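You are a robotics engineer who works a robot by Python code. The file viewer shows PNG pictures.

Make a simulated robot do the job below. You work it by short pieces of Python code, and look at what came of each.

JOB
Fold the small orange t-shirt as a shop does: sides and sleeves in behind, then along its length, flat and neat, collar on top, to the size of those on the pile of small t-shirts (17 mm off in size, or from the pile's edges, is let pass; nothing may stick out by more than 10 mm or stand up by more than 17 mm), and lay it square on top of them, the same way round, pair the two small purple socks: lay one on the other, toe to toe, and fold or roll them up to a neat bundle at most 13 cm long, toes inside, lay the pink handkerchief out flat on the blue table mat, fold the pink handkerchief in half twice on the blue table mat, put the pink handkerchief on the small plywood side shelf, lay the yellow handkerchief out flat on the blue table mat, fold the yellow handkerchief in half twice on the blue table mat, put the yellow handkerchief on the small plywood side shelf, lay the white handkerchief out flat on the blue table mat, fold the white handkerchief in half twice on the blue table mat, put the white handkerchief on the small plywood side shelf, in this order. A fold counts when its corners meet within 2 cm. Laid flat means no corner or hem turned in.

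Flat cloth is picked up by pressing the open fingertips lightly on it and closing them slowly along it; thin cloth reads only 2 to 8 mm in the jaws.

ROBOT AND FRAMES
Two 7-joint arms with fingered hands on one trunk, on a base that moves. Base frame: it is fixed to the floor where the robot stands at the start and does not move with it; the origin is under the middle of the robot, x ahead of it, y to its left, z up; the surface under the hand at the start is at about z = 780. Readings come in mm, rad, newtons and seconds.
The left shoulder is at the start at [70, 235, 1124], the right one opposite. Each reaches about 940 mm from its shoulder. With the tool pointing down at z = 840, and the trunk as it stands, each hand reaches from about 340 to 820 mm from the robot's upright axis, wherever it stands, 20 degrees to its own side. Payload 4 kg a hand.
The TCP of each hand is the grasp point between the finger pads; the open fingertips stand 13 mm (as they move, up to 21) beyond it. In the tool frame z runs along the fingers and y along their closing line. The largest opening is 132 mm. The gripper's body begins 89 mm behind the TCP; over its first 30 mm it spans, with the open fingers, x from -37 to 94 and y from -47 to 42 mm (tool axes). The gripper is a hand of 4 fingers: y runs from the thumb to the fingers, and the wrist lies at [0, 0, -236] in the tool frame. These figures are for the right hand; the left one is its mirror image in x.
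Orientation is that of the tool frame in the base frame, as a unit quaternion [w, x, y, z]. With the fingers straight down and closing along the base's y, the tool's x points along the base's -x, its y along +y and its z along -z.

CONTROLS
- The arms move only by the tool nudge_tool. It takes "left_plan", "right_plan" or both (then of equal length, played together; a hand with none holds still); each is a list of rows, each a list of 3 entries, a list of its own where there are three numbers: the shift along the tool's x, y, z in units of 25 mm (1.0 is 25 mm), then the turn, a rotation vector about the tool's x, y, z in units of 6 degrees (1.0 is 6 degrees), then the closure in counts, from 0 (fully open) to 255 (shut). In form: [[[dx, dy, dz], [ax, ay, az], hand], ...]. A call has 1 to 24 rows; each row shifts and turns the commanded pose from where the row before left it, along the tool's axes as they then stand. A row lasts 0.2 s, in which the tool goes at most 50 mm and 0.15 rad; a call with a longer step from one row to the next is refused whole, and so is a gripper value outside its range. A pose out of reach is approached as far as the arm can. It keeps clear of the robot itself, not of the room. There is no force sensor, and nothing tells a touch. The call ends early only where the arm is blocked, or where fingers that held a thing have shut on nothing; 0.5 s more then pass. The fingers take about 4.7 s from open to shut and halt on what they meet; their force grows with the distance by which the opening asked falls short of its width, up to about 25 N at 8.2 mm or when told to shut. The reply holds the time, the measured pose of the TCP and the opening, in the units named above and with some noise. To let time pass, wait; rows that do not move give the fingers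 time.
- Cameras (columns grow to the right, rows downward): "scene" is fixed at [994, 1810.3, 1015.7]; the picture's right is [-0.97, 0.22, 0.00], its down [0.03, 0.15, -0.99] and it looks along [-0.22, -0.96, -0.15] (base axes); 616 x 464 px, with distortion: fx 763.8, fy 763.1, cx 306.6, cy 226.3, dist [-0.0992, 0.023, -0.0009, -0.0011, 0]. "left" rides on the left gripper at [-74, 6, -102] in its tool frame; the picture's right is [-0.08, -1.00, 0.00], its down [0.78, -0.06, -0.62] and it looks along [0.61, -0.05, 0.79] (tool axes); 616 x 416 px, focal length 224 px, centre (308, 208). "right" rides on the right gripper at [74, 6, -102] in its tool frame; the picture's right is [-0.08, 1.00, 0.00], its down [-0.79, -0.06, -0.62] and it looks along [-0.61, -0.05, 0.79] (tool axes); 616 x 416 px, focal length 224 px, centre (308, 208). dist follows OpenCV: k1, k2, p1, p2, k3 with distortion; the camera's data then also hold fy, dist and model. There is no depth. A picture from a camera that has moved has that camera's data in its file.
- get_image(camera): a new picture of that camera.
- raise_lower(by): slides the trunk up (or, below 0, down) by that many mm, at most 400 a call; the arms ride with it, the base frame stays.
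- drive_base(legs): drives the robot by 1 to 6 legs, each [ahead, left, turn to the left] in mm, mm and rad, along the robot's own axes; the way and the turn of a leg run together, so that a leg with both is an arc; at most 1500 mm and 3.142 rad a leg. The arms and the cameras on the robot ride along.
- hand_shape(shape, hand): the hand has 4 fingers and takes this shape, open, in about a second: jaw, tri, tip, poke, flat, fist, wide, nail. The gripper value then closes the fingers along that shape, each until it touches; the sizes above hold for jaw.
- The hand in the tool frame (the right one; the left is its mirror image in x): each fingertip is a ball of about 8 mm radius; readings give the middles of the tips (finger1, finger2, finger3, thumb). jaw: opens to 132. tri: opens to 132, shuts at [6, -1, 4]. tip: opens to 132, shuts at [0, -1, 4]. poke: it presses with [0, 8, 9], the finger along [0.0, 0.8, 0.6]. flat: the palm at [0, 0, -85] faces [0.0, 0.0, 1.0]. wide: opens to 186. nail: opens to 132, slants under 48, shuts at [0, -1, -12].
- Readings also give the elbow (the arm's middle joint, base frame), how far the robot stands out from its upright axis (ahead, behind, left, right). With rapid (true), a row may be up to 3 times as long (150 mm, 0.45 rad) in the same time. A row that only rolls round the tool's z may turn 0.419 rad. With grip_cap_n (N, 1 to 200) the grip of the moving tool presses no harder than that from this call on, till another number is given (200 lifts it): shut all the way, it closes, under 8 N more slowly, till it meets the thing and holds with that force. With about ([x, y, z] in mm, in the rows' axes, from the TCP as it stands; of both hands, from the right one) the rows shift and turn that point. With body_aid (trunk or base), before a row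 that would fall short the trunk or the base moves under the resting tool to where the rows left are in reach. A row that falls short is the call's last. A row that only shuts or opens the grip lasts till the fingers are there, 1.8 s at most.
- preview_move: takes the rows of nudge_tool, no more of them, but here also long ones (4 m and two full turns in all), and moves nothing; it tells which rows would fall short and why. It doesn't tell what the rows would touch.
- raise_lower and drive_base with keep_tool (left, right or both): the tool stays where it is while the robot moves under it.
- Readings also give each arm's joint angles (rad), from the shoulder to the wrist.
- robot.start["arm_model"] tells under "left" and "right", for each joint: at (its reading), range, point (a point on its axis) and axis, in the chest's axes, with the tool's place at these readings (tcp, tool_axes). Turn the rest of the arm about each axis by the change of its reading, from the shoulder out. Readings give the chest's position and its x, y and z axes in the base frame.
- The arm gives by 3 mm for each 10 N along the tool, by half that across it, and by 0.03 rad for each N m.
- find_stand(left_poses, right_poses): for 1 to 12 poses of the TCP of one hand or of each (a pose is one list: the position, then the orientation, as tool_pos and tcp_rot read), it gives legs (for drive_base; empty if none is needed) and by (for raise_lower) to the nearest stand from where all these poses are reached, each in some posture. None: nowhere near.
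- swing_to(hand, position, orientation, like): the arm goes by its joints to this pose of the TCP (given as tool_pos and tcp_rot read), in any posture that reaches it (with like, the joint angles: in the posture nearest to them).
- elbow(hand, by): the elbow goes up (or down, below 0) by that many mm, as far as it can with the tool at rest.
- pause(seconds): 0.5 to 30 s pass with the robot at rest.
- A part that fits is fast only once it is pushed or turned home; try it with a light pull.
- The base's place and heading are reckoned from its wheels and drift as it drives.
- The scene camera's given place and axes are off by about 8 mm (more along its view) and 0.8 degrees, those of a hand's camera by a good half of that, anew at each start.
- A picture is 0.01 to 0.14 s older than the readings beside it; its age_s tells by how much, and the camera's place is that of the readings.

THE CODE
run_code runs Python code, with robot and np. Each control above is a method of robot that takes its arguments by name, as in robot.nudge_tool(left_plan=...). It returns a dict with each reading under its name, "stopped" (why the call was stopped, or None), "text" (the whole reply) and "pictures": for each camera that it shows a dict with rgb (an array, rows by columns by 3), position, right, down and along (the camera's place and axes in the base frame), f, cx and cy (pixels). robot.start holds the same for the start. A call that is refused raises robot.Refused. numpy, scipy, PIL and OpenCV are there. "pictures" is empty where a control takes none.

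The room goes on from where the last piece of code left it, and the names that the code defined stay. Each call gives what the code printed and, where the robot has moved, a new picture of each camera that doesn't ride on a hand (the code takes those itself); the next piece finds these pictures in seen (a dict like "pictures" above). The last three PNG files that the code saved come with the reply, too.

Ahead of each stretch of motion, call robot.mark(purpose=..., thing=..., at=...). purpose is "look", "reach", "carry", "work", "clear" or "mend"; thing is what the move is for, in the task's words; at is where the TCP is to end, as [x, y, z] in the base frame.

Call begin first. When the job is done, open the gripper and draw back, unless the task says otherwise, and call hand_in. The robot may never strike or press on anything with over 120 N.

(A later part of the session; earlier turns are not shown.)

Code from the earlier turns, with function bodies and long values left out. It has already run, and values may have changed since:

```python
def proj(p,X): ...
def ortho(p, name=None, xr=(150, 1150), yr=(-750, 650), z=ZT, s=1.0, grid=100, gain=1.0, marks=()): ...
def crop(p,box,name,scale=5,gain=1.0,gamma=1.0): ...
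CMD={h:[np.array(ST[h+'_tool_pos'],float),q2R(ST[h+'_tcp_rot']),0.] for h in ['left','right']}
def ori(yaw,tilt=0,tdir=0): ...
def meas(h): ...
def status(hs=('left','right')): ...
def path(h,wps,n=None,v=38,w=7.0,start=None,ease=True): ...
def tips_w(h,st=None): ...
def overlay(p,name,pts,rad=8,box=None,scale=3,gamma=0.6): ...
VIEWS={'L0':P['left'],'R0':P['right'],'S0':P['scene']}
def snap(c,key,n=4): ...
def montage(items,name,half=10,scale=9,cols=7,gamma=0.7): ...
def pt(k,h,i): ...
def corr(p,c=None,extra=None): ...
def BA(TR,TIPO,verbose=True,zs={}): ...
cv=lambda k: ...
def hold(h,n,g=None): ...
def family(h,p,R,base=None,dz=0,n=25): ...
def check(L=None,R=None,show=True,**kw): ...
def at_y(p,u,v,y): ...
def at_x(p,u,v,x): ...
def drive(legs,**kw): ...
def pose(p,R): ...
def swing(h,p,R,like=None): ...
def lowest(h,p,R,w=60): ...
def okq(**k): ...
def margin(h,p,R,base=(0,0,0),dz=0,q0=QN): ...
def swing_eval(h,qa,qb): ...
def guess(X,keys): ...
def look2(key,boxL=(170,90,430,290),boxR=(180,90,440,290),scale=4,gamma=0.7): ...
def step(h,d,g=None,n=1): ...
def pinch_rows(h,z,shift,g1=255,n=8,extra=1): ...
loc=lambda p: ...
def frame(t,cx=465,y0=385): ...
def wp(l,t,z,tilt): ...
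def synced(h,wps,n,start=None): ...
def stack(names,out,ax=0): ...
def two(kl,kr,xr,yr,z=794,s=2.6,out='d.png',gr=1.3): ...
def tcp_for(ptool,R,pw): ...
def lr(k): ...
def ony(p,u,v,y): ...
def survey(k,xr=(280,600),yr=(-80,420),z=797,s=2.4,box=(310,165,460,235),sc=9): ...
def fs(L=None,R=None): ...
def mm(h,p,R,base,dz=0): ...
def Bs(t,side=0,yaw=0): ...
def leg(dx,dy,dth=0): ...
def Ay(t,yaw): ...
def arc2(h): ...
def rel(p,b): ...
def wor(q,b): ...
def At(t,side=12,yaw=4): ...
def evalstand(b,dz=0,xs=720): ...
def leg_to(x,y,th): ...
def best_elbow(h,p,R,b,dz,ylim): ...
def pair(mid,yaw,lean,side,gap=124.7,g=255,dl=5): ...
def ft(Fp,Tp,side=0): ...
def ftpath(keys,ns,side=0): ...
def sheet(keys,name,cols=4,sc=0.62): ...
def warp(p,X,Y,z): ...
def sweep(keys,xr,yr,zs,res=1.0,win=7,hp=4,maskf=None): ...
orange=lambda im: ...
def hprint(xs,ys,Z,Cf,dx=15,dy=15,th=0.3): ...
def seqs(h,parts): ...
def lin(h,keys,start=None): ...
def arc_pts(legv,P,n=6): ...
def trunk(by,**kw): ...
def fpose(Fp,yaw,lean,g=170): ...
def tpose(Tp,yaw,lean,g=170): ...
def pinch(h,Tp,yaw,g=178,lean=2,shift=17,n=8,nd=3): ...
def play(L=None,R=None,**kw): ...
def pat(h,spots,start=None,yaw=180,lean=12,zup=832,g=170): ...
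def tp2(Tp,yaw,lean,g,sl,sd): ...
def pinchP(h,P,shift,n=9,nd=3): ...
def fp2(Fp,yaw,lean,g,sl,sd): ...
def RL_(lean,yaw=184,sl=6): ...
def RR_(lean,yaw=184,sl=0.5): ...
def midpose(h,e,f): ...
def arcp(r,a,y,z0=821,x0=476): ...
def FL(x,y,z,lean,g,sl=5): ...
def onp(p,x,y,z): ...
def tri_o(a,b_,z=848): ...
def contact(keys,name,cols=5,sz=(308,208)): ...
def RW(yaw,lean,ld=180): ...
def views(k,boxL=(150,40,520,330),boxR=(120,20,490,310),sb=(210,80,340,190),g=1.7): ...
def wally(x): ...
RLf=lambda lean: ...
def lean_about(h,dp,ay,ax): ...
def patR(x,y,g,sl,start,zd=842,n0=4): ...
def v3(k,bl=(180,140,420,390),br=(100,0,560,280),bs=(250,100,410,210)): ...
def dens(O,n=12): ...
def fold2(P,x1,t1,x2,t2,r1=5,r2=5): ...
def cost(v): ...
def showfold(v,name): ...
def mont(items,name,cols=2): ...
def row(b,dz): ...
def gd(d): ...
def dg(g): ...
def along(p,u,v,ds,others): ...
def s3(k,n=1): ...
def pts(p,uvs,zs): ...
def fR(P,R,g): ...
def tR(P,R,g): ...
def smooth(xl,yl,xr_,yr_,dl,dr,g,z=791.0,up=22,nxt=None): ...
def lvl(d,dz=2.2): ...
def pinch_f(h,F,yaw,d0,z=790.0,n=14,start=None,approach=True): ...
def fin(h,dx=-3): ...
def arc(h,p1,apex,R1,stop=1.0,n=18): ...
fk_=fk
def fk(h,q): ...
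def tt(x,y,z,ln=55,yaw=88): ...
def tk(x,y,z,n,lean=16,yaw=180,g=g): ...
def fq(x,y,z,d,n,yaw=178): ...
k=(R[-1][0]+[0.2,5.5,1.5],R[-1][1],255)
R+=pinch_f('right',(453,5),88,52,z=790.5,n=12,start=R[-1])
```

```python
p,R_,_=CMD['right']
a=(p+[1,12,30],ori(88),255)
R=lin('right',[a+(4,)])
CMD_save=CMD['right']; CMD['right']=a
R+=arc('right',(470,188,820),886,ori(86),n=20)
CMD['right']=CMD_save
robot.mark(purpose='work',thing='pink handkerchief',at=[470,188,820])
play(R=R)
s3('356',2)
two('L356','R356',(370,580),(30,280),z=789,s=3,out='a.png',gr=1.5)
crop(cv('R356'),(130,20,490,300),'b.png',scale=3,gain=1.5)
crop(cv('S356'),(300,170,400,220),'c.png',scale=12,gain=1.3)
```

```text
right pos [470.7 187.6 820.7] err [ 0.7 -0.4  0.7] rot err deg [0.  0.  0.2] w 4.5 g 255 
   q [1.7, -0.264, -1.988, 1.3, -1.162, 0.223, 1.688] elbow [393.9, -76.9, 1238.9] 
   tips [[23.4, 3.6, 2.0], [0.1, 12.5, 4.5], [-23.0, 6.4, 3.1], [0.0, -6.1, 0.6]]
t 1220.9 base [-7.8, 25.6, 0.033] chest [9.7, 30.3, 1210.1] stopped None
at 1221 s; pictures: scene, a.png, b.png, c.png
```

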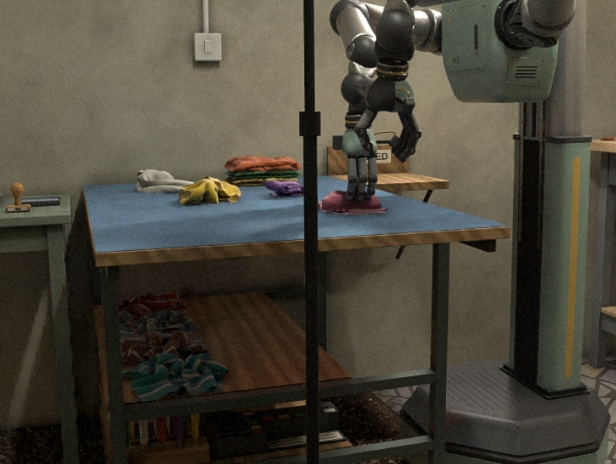

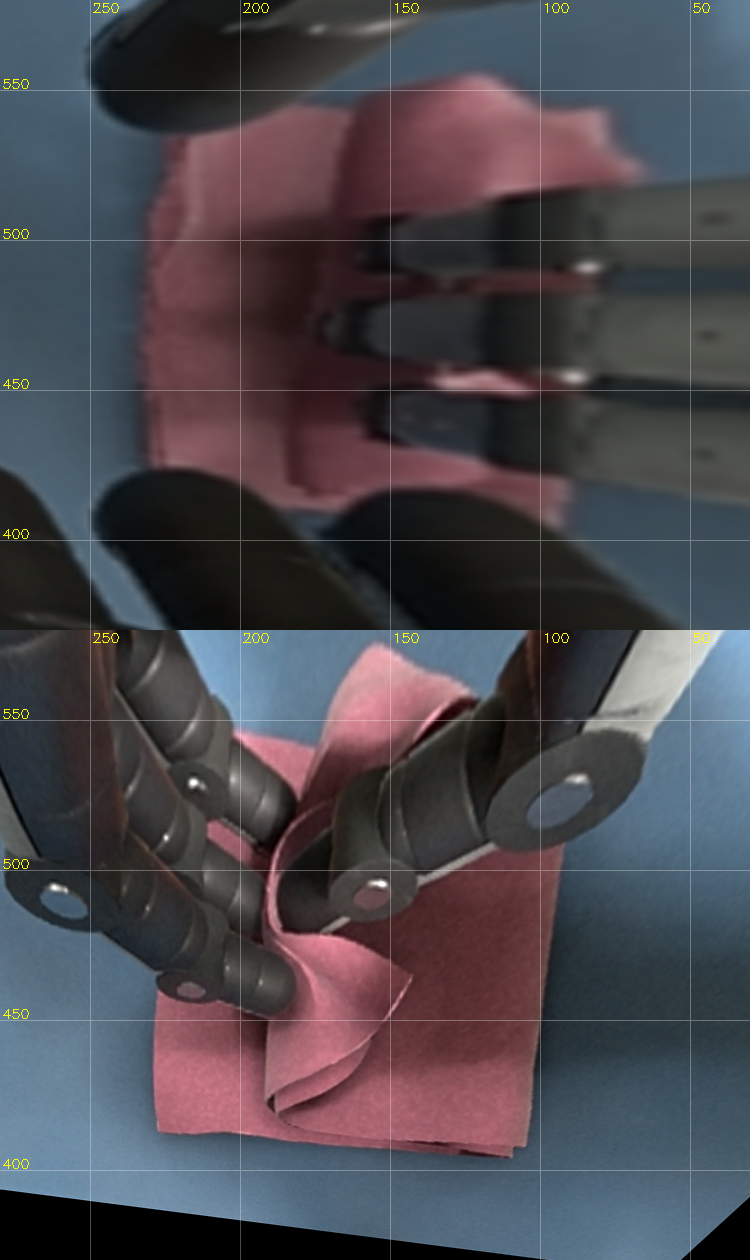

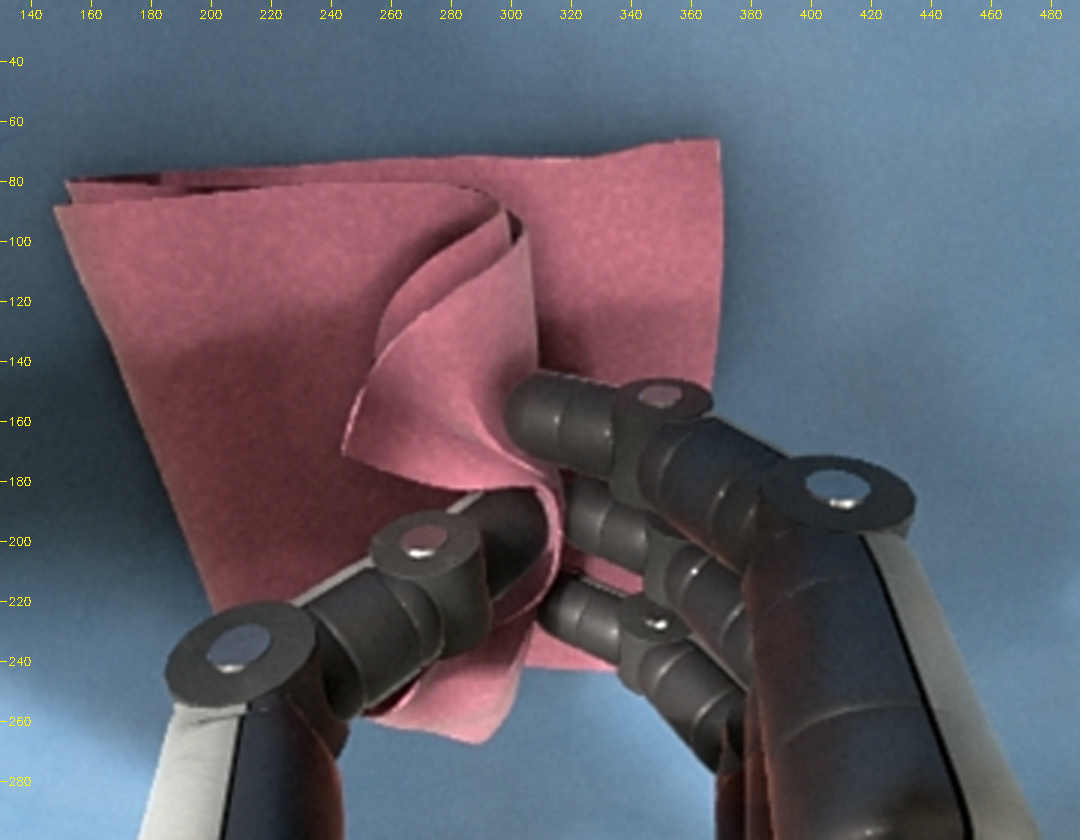

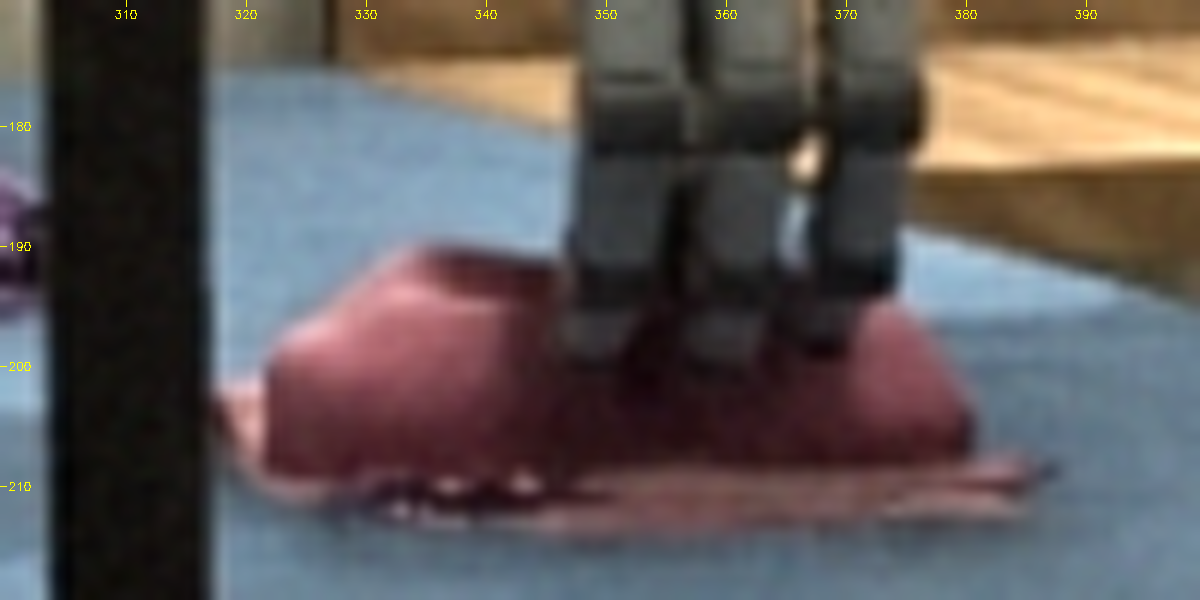

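```python
R=path('right',[((469,170,848),ori(90),255),((468,148,862),ori(94),255),((468,152,842),ori(95),255),((468,169,820),ori(95),255)],n=14)
robot.mark(purpose='work',thing='pink handkerchief',at=[468,169,820])
play(R=R)
s3('357',2)
two('L357','R357',(370,580),(30,280),z=795,s=3,out='a.png',gr=1.5)
crop(cv('R357'),(130,20,490,300),'b.png',scale=3,gain=1.5)
```

```text
right pos [468.3 168.6 820.2] err [ 0.3 -0.4  0.2] rot err deg [-0.1 -0.1  0. ] w 4.5 g 255 
   q [1.71, -0.209, -1.99, 1.382, -1.152, 0.201, 1.557] elbow [399.9, -95.1, 1242.9] 
   tips [[23.4, 3.6, 2.0], [0.1, 12.5, 4.5], [-23.0, 6.4, 3.1], [0.0, -6.1, 0.6]]
t 1224.1 base [-7.8, 25.6, 0.033] chest [9.7, 30.2, 1210.1] stopped None
at 1224 s; pictures: scene, _b.png, a.png, b.png
```

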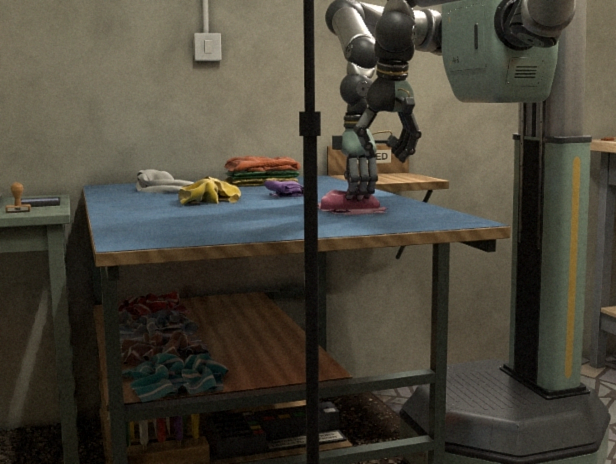

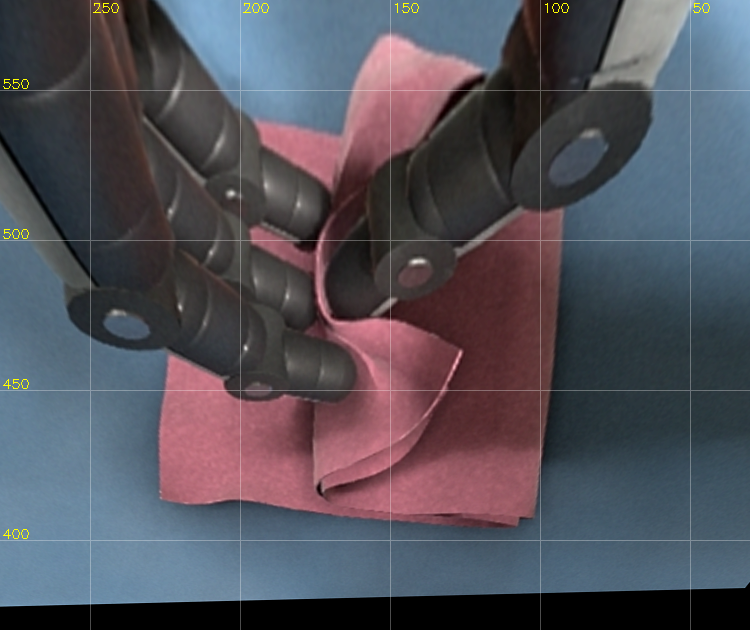

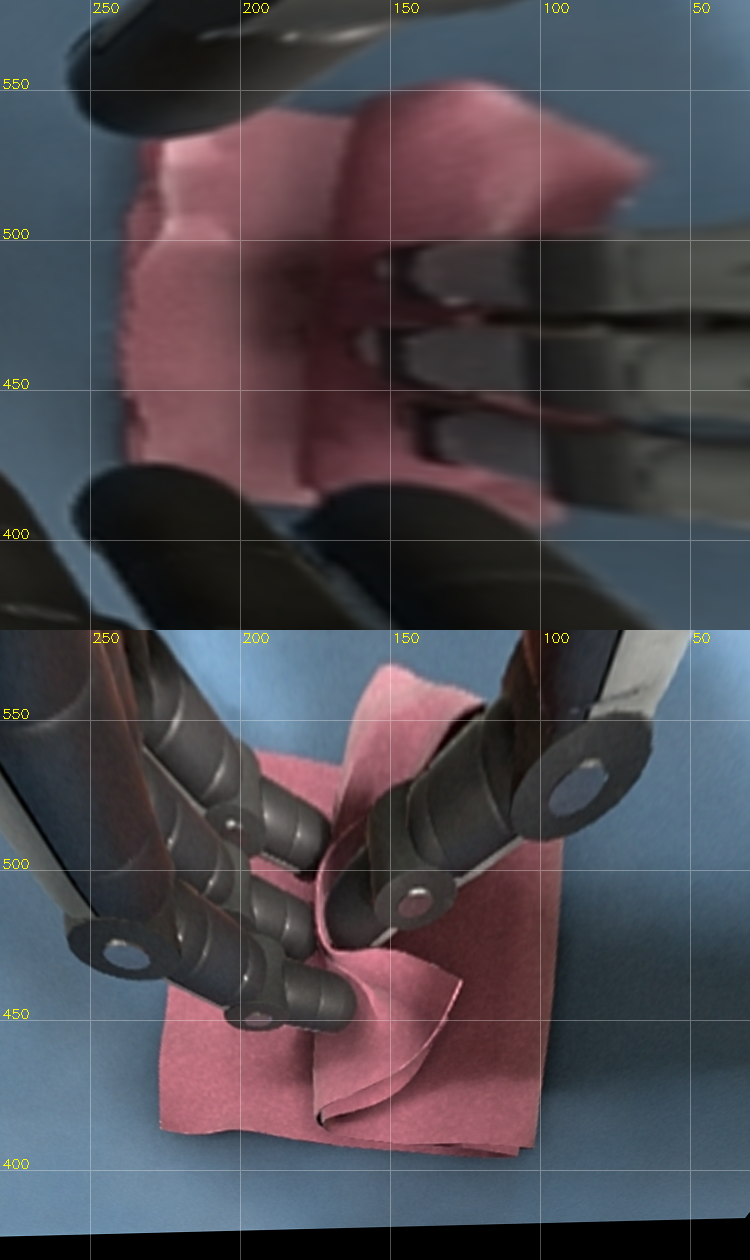

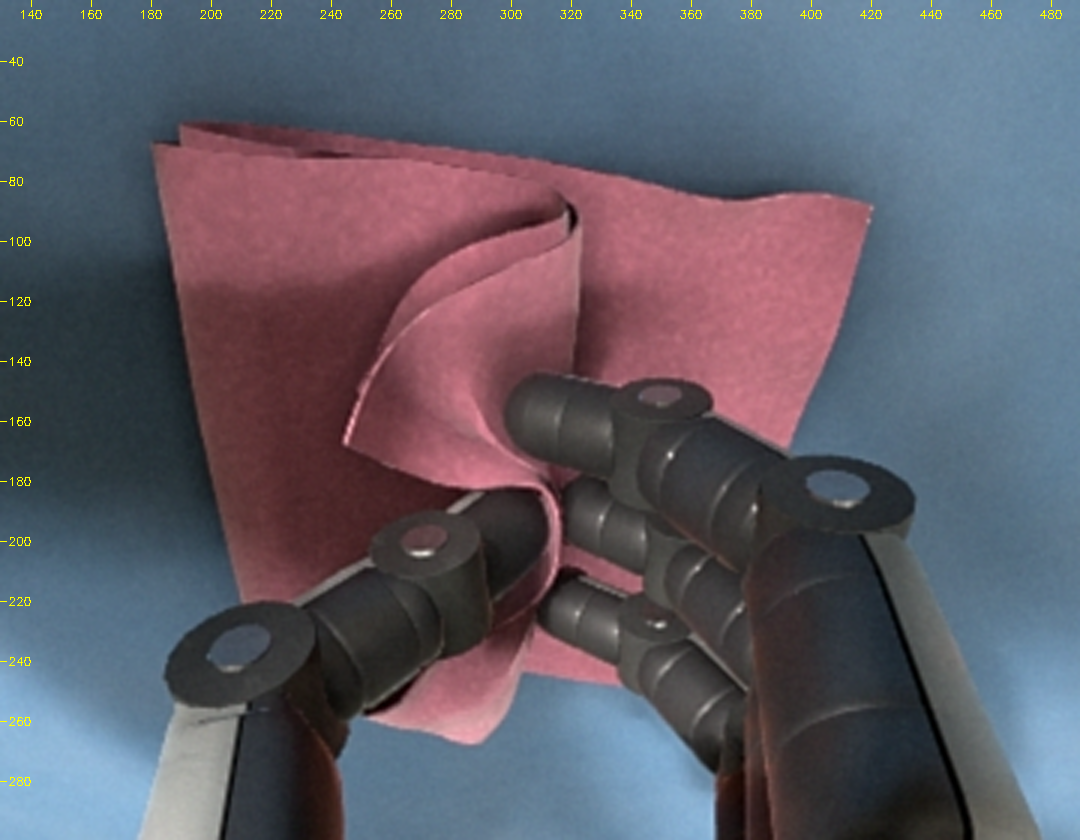

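```python
R=path('right',[((467,140,858),ori(94),255),((464,90,872),ori(93),255),((461,35,850),ori(92),255)],n=11)
R+=path('right',[((463,80,858),ori(93),255),((466,125,848),ori(94),255),((468,160,822),ori(95),255)],n=13,start=R[-1])
robot.mark(purpose='mend',thing='pink handkerchief',at=[468,160,822])
play(R=R)
s3('358',2)
ortho(cv('R358'),'a.png',xr=(370,580),yr=(30,280),z=795,s=3.5,grid=25,gain=1.5)
crop(cv('R358'),(130,20,490,300),'b.png',scale=3,gain=1.5)
crop(cv('S358'),(300,170,400,220),'c.png',scale=12,gain=1.3)
```

```text
right pos [467.8 159.4 822.2] err [-0.2 -0.6  0.2] rot err deg [0. 0. 0.] w 4.5 g 255 
   q [1.707, -0.178, -1.976, 1.415, -1.166, 0.183, 1.552] elbow [404.0, -105.0, 1243.1] 
   tips [[23.4, 3.6, 2.0], [0.1, 12.5, 4.5], [-23.0, 6.4, 3.1], [0.0, -6.1, 0.6]]
t 1229.5 base [-7.8, 25.6, 0.033] chest [9.8, 30.1, 1210.7] stopped None
at 1229 s; pictures: scene, a.png, b.png, c.png
```

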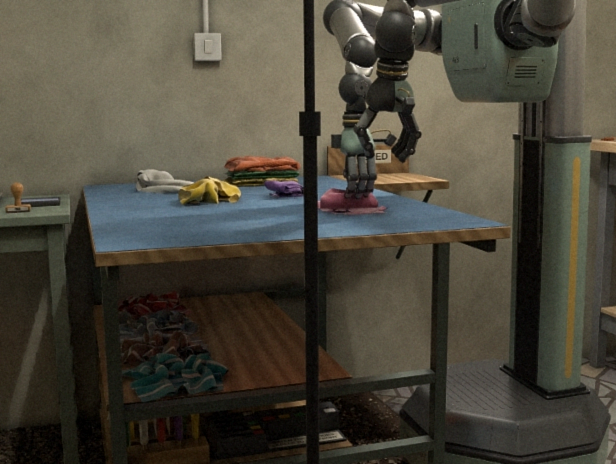

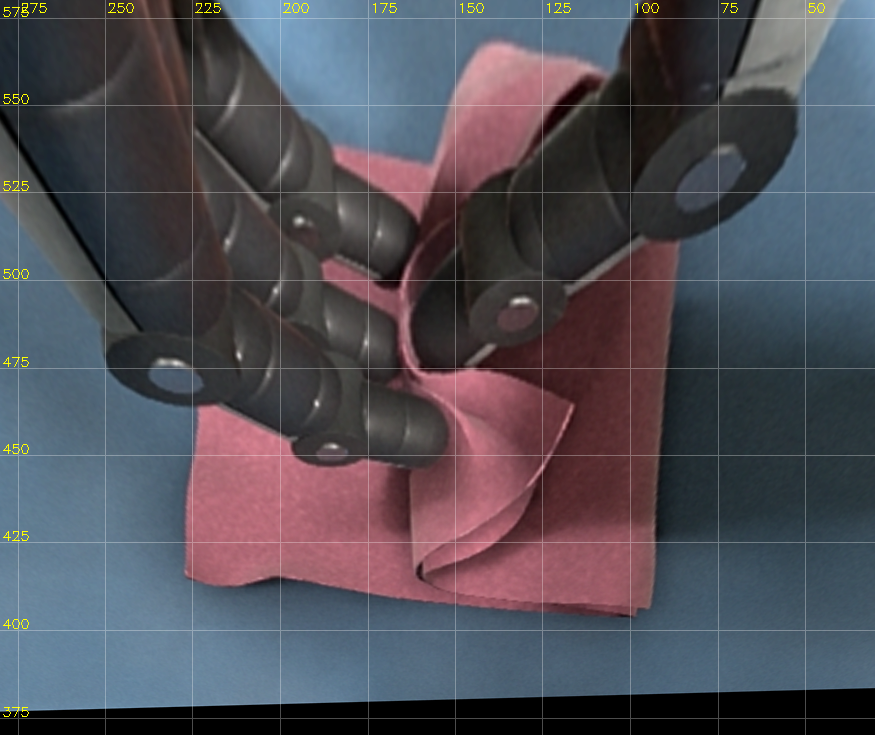

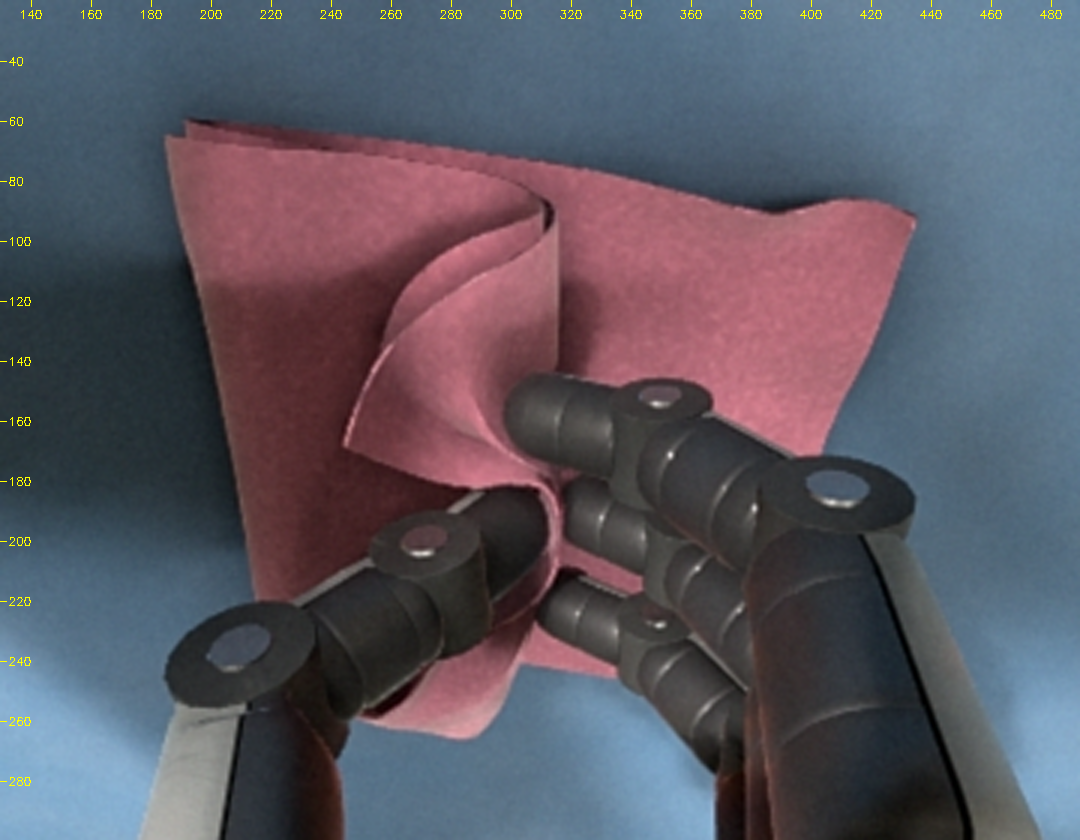

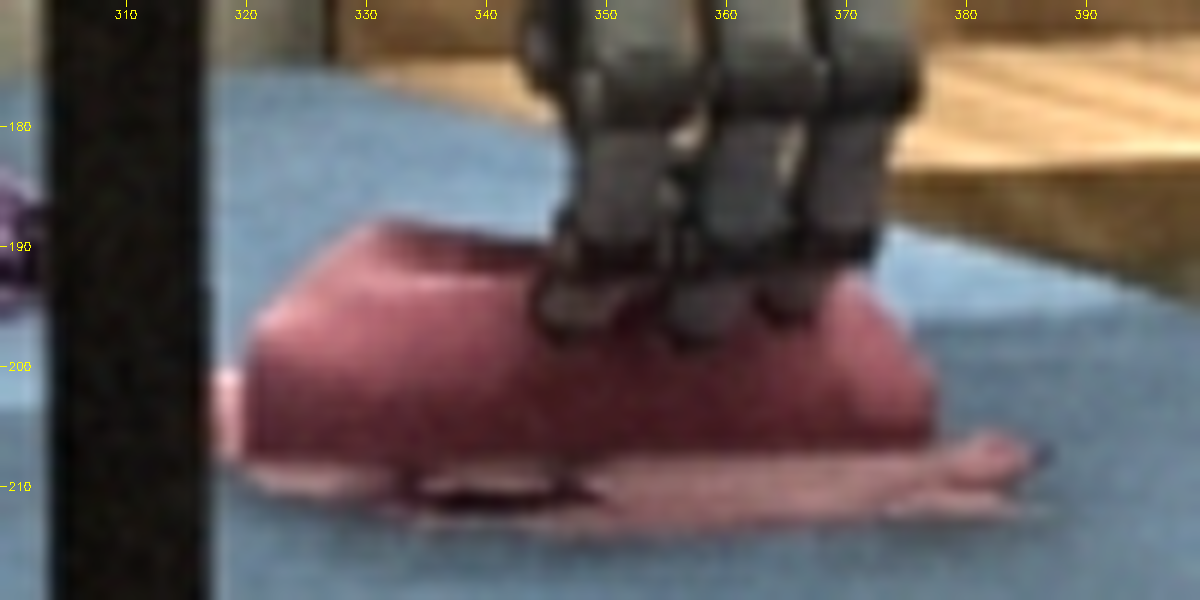

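```python
k=tpose((468,152,819),93,18,gd(90))
robot.mark(purpose='work',thing='pink handkerchief',at=[float(x) for x in k[0]])
play(R=lin('right',[tpose((468,152,819),95,4,gd(32))+(3,),k+(9,)]))
s3('359',2)
ortho(cv('R359'),'a.png',xr=(370,580),yr=(30,280),z=795,s=3.5,grid=25,gain=1.5)
crop(cv('R359'),(90,20,490,300),'b.png',scale=3,gain=1.5)
crop(cv('S359'),(300,170,400,220),'c.png',scale=12,gain=1.3)
```

```text
right pos [466.  192.7 837.5] err [ 0.2 -1.5  0.8] rot err deg [ 0.1 -0.3 -0.3] w 58.8 g 115.90909090909092 
   q [1.653, 0.03, -1.892, 1.593, -0.932, 0.061, 1.567] elbow [417.9, -173.9, 1227.2] 
   tips [[23.0, 38.8, 5.2], [-0.7, 37.3, 5.2], [-22.4, 38.7, 5.4], [-0.4, -38.9, 3.3]]
t 1232.3 base [-7.8, 25.6, 0.033] chest [10.0, 29.8, 1209.8] stopped None
at 1232 s; pictures: scene, a.png, b.png, c.png
```

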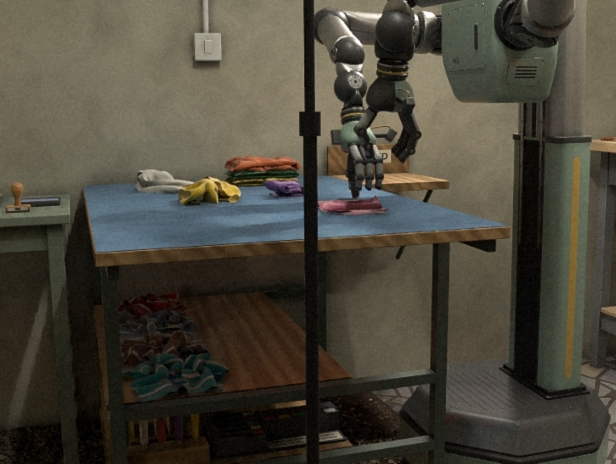

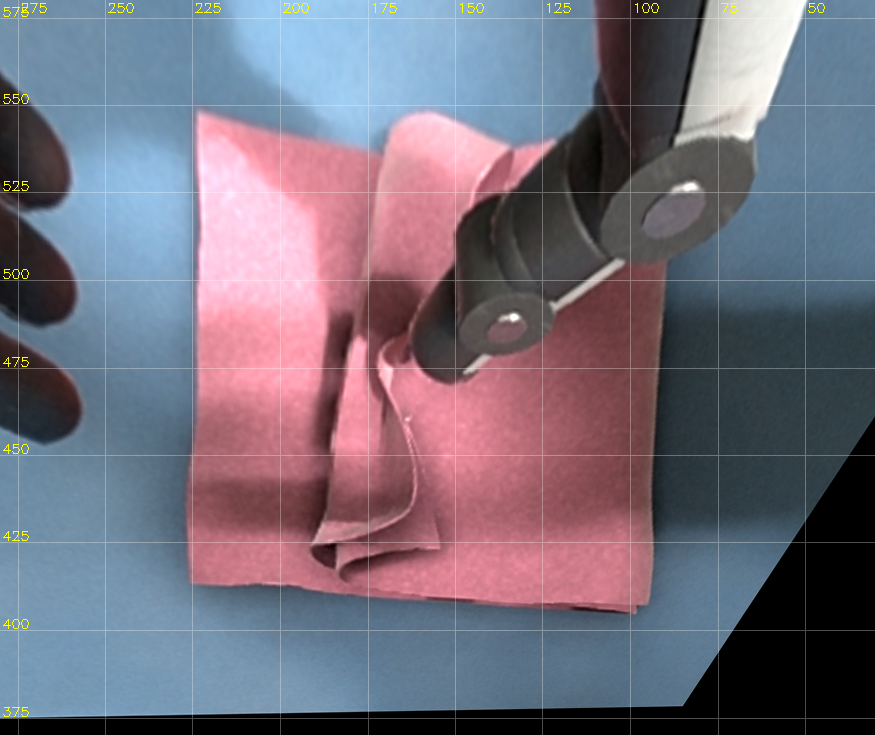

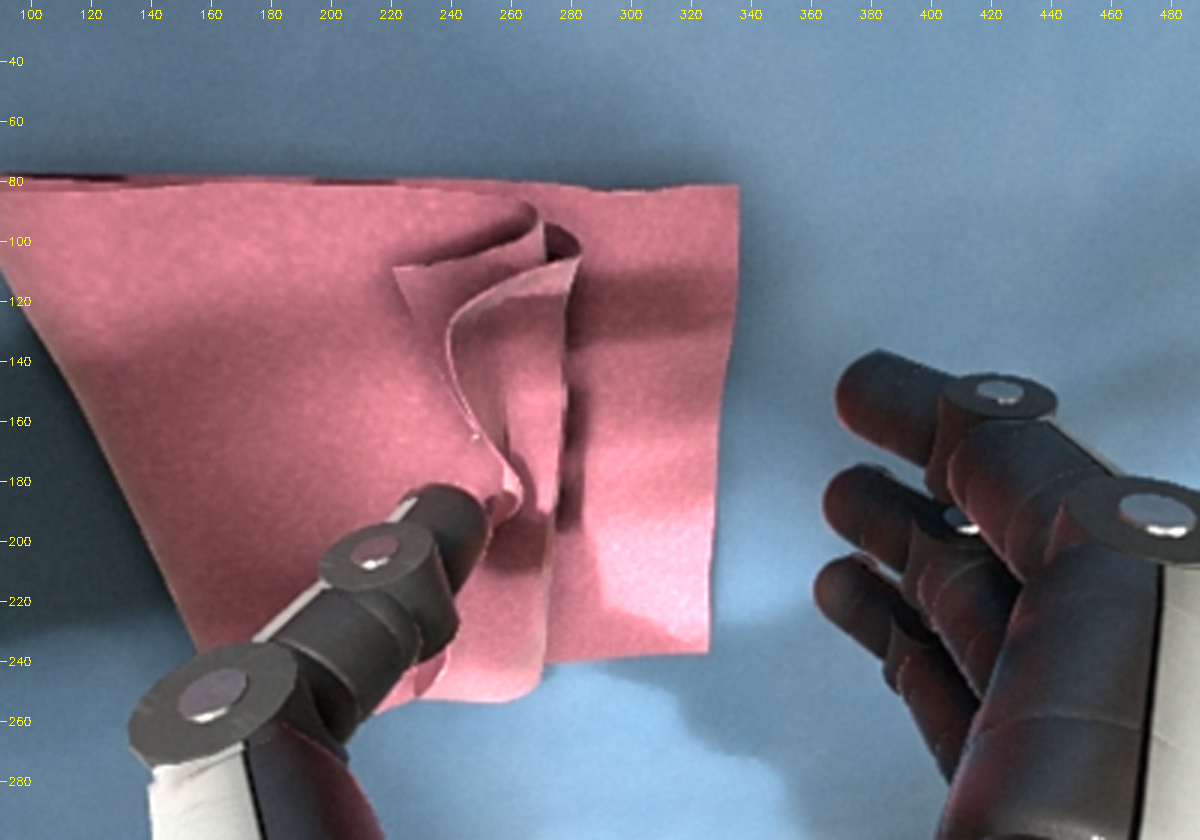

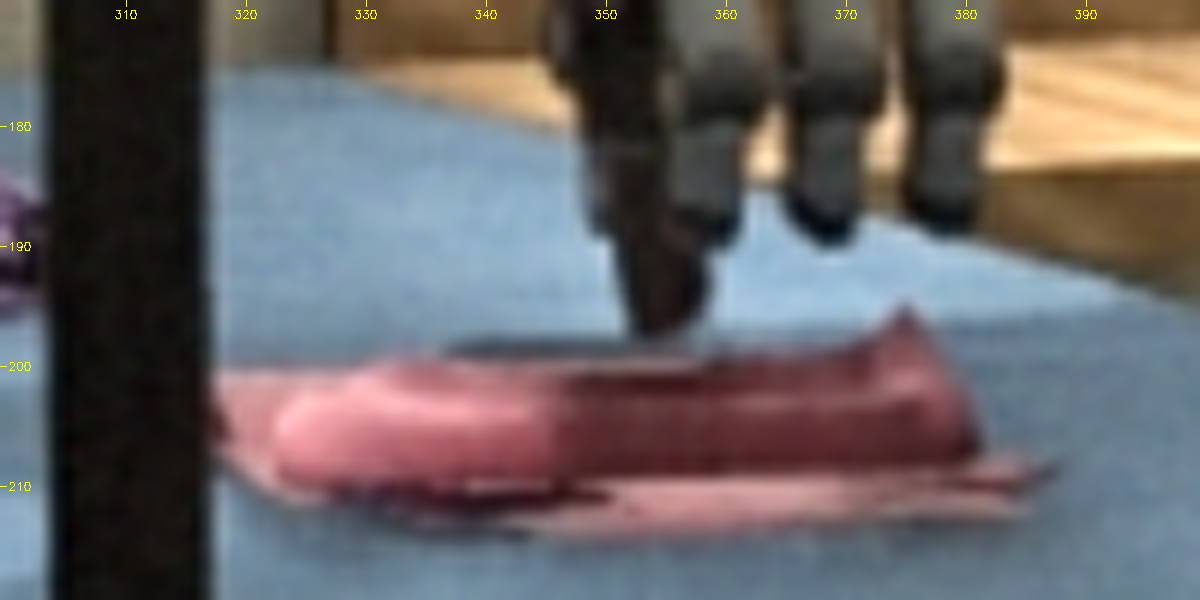

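```python
import inspect
print(status())
s3('400',3)
lr('400')
```

```text
left pos [480.  390.5 929.7] err [-0.   0.5 -0.3] rot err deg [-0.   0.1 -0. ] w 42.7 g 173.86363636363637 
   q [2.046, 1.162, -2.093, 1.836, -1.269, 0.374, -0.927] elbow [197.0, 577.9, 1268.8] 
   tips [[-22.8, 30.1, 5.5], [-0.4, 28.6, 4.8], [23.0, 29.1, 5.1], [-0.2, -29.6, 2.2]]
right pos [466.  192.7 837.5] err [ 0.2 -1.5  0.8] rot err deg [ 0.1 -0.3 -0.3] w 58.8 g 115.90909090909092 
   q [1.653, 0.03, -1.892, 1.593, -0.932, 0.061, 1.567] elbow [417.9, -173.9, 1227.2] 
   tips [[23.0, 38.8, 5.2], [-0.7, 37.3, 5.2], [-22.4, 38.7, 5.4], [-0.4, -38.9, 3.3]]
t 1232.3 base [-7.8, 25.6, 0.033] chest [10.0, 29.8, 1209.8] stopped None
None
at 1232 s; pictures: lr.png
```

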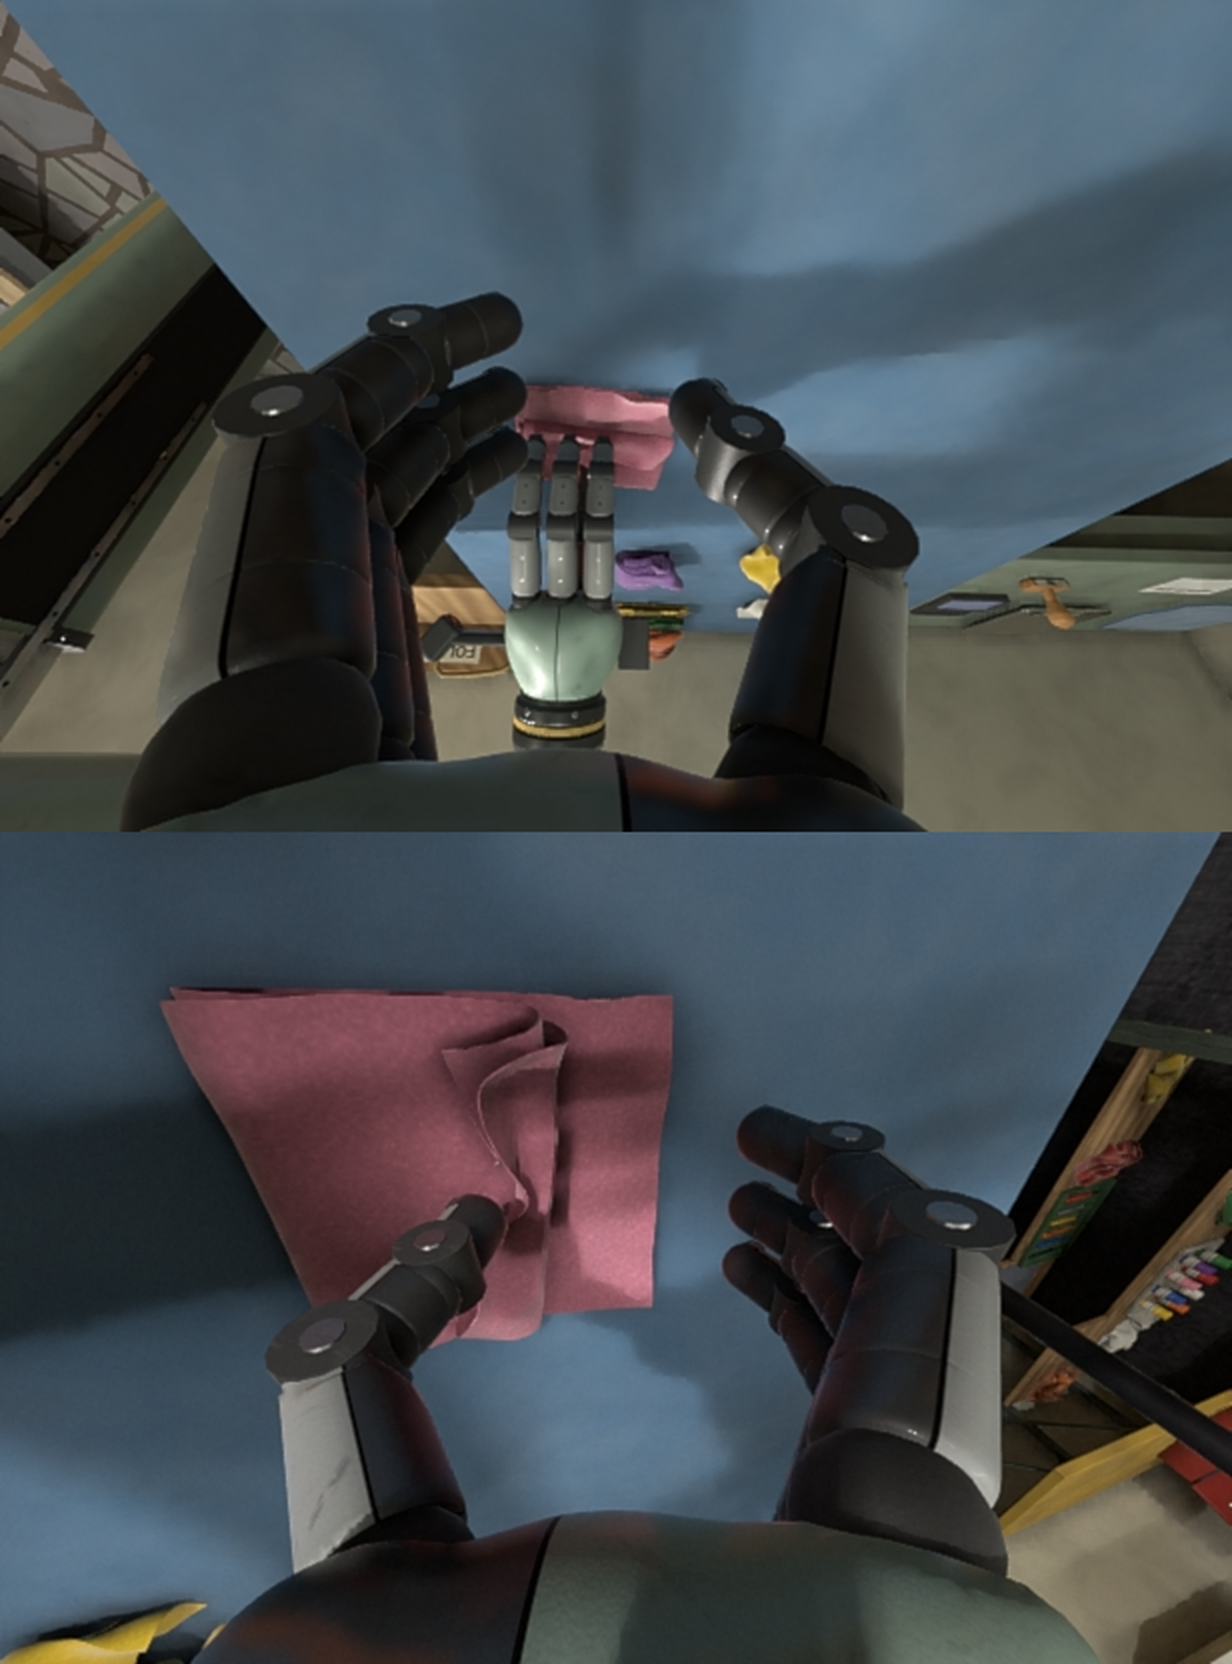

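```python
import time
crop(cv('R400'),(60,60,360,280),'c1.png',scale=4,gain=1.3) if False else None
crop(VIEWS['R400'],(60,60,360,280),'c1.png',scale=4,gain=1.3)
ortho(cv('R400'),'o1.png',xr=(370,600),yr=(50,280),z=800,s=4,grid=20,gain=1.3)
P=proj(cv('S400'),np.array([480,170,800.]))
print(P)
```

```text
[354.1 202.4]
at 1232 s; pictures: c1.png, o1.png
```

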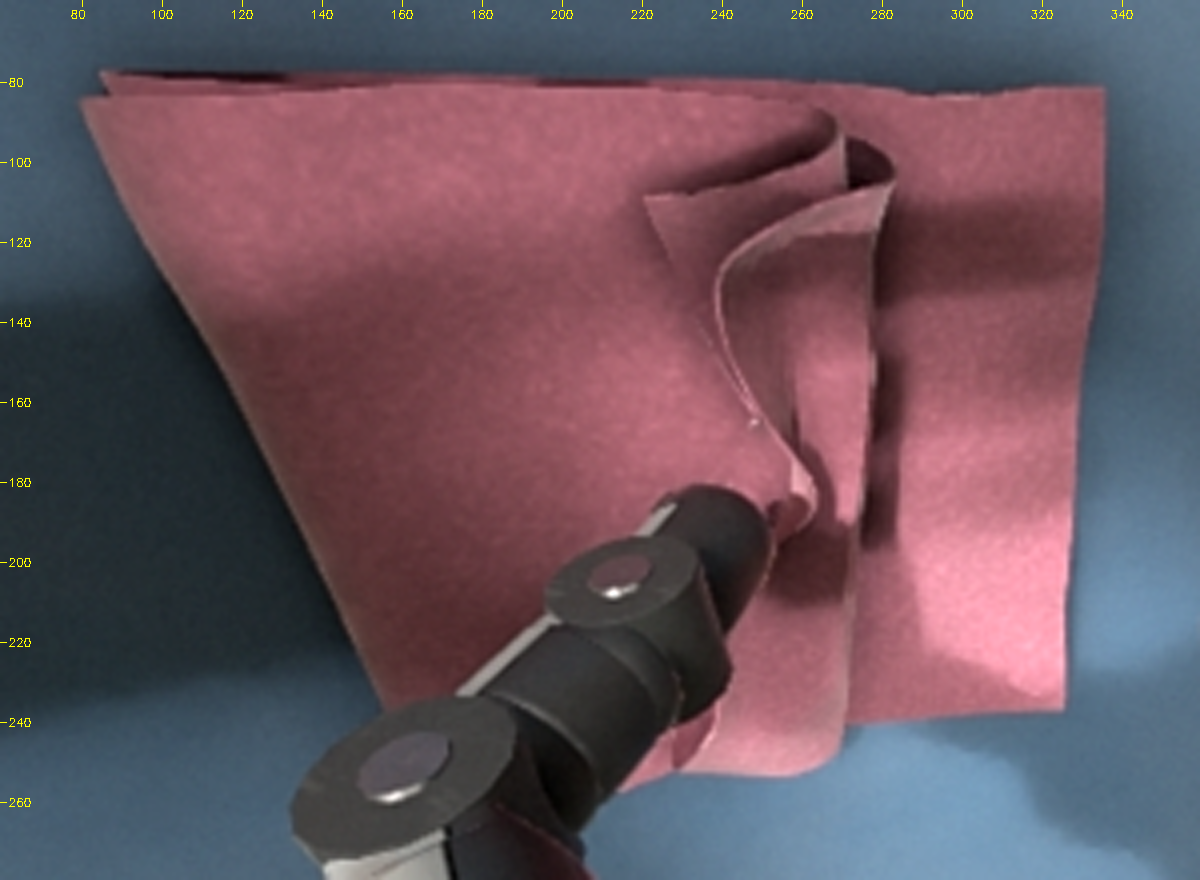

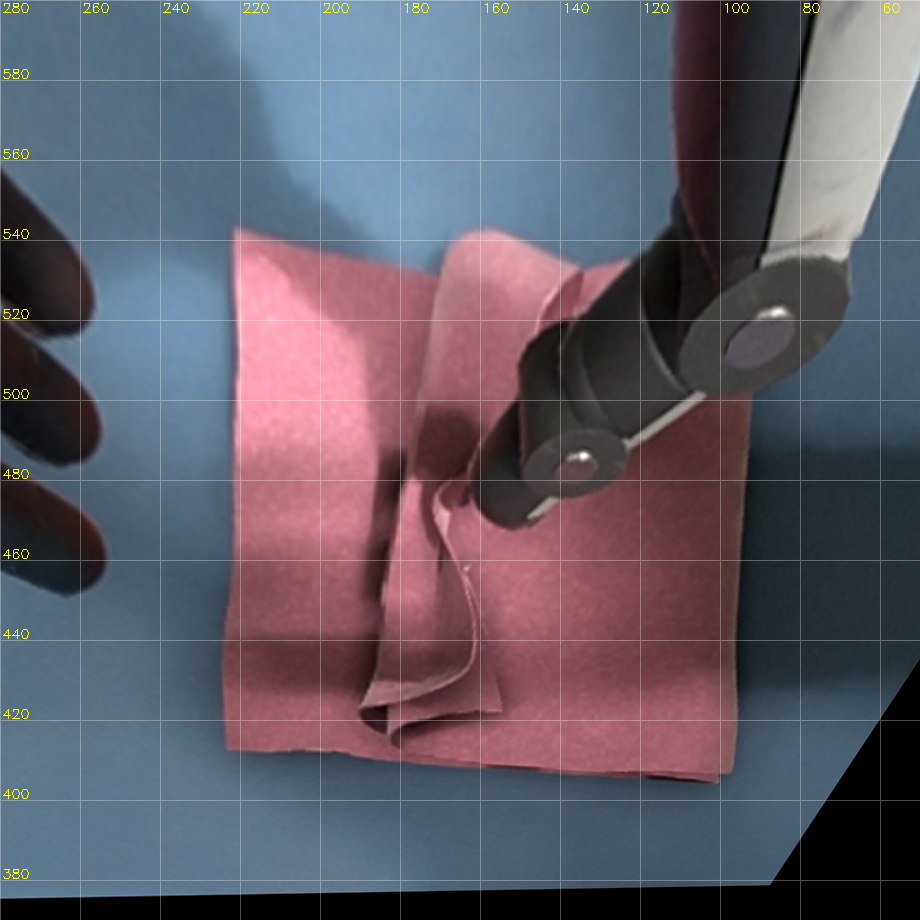

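```python
g90=gd(90)
a=fpose((474,126,822),93,8,g90)
s=path('right',[(CMD['right'][0]+[2,-25,10],ori(93,8,93),g90),a],n=8)
s+=lin('right',[fk(474,128,799.5,3,8,93,g90),fk(474,190,799,6,8,93,g90)],start=a)
print(check(R=s+lin('right',[fk(474,232,801,4,8,93,g90)],start=s[-1]),show=True))
robot.mark(purpose='mend',thing='pink handkerchief',at=[float(v) for v in s[-1][0]])
play(R=s)
s3('401',2); lr('401')
```

```text
Traceback (most recent call last):
  File "code482", line 4, in <module>
    s+=lin('right',[fk(474,128,799.5,3,8,93,g90),fk(474,190,799,6,8,93,g90)],start=a)
                    ~~^^^^^^^^^^^^^^^^^^^^^^^^^^
TypeError: fk() takes 2 positional arguments but 7 were given
at 1232 s; pictures: none, as the robot has not moved
```

```python
g90=gd(90)
a=fpose((474,126,822),93,8,g90)
s=path('right',[(CMD['right'][0]+[2,-25,10],ori(93,8,93),g90),a],n=8)
s+=lin('right',[fk_(474,128,799.5,3,8,93,g90),fk_(474,190,799,6,8,93,g90)],start=a)
print(check(R=s+lin('right',[fk_(474,232,801,4,8,93,g90)],start=s[-1]),show=True))
robot.mark(purpose='mend',thing='pink handkerchief',at=[float(v) for v in s[-1][0]])
play(R=s)
s3('401',2); lr('401')
```

```text
every row is in reach
True
right pos [476.3 146.4 810.5] err [ 0.  -0.5  0.4] rot err deg [ 0.1  0.1 -0.1] w 71.0 g 115.90909090909092 
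   q [1.712, -0.297, -2.059, 1.272, -1.237, 0.269, 1.548] elbow [390.0, -67.1, 1238.9] 
   tips [[22.5, 44.1, 4.3], [0.3, 44.4, 5.0], [-23.1, 43.3, 5.3], [-0.7, -44.5, 4.1]]
t 1236.4 base [-7.8, 25.6, 0.033] chest [9.9, 30.2, 1209.3] stopped None
at 1236 s; pictures: scene, lr.png
```

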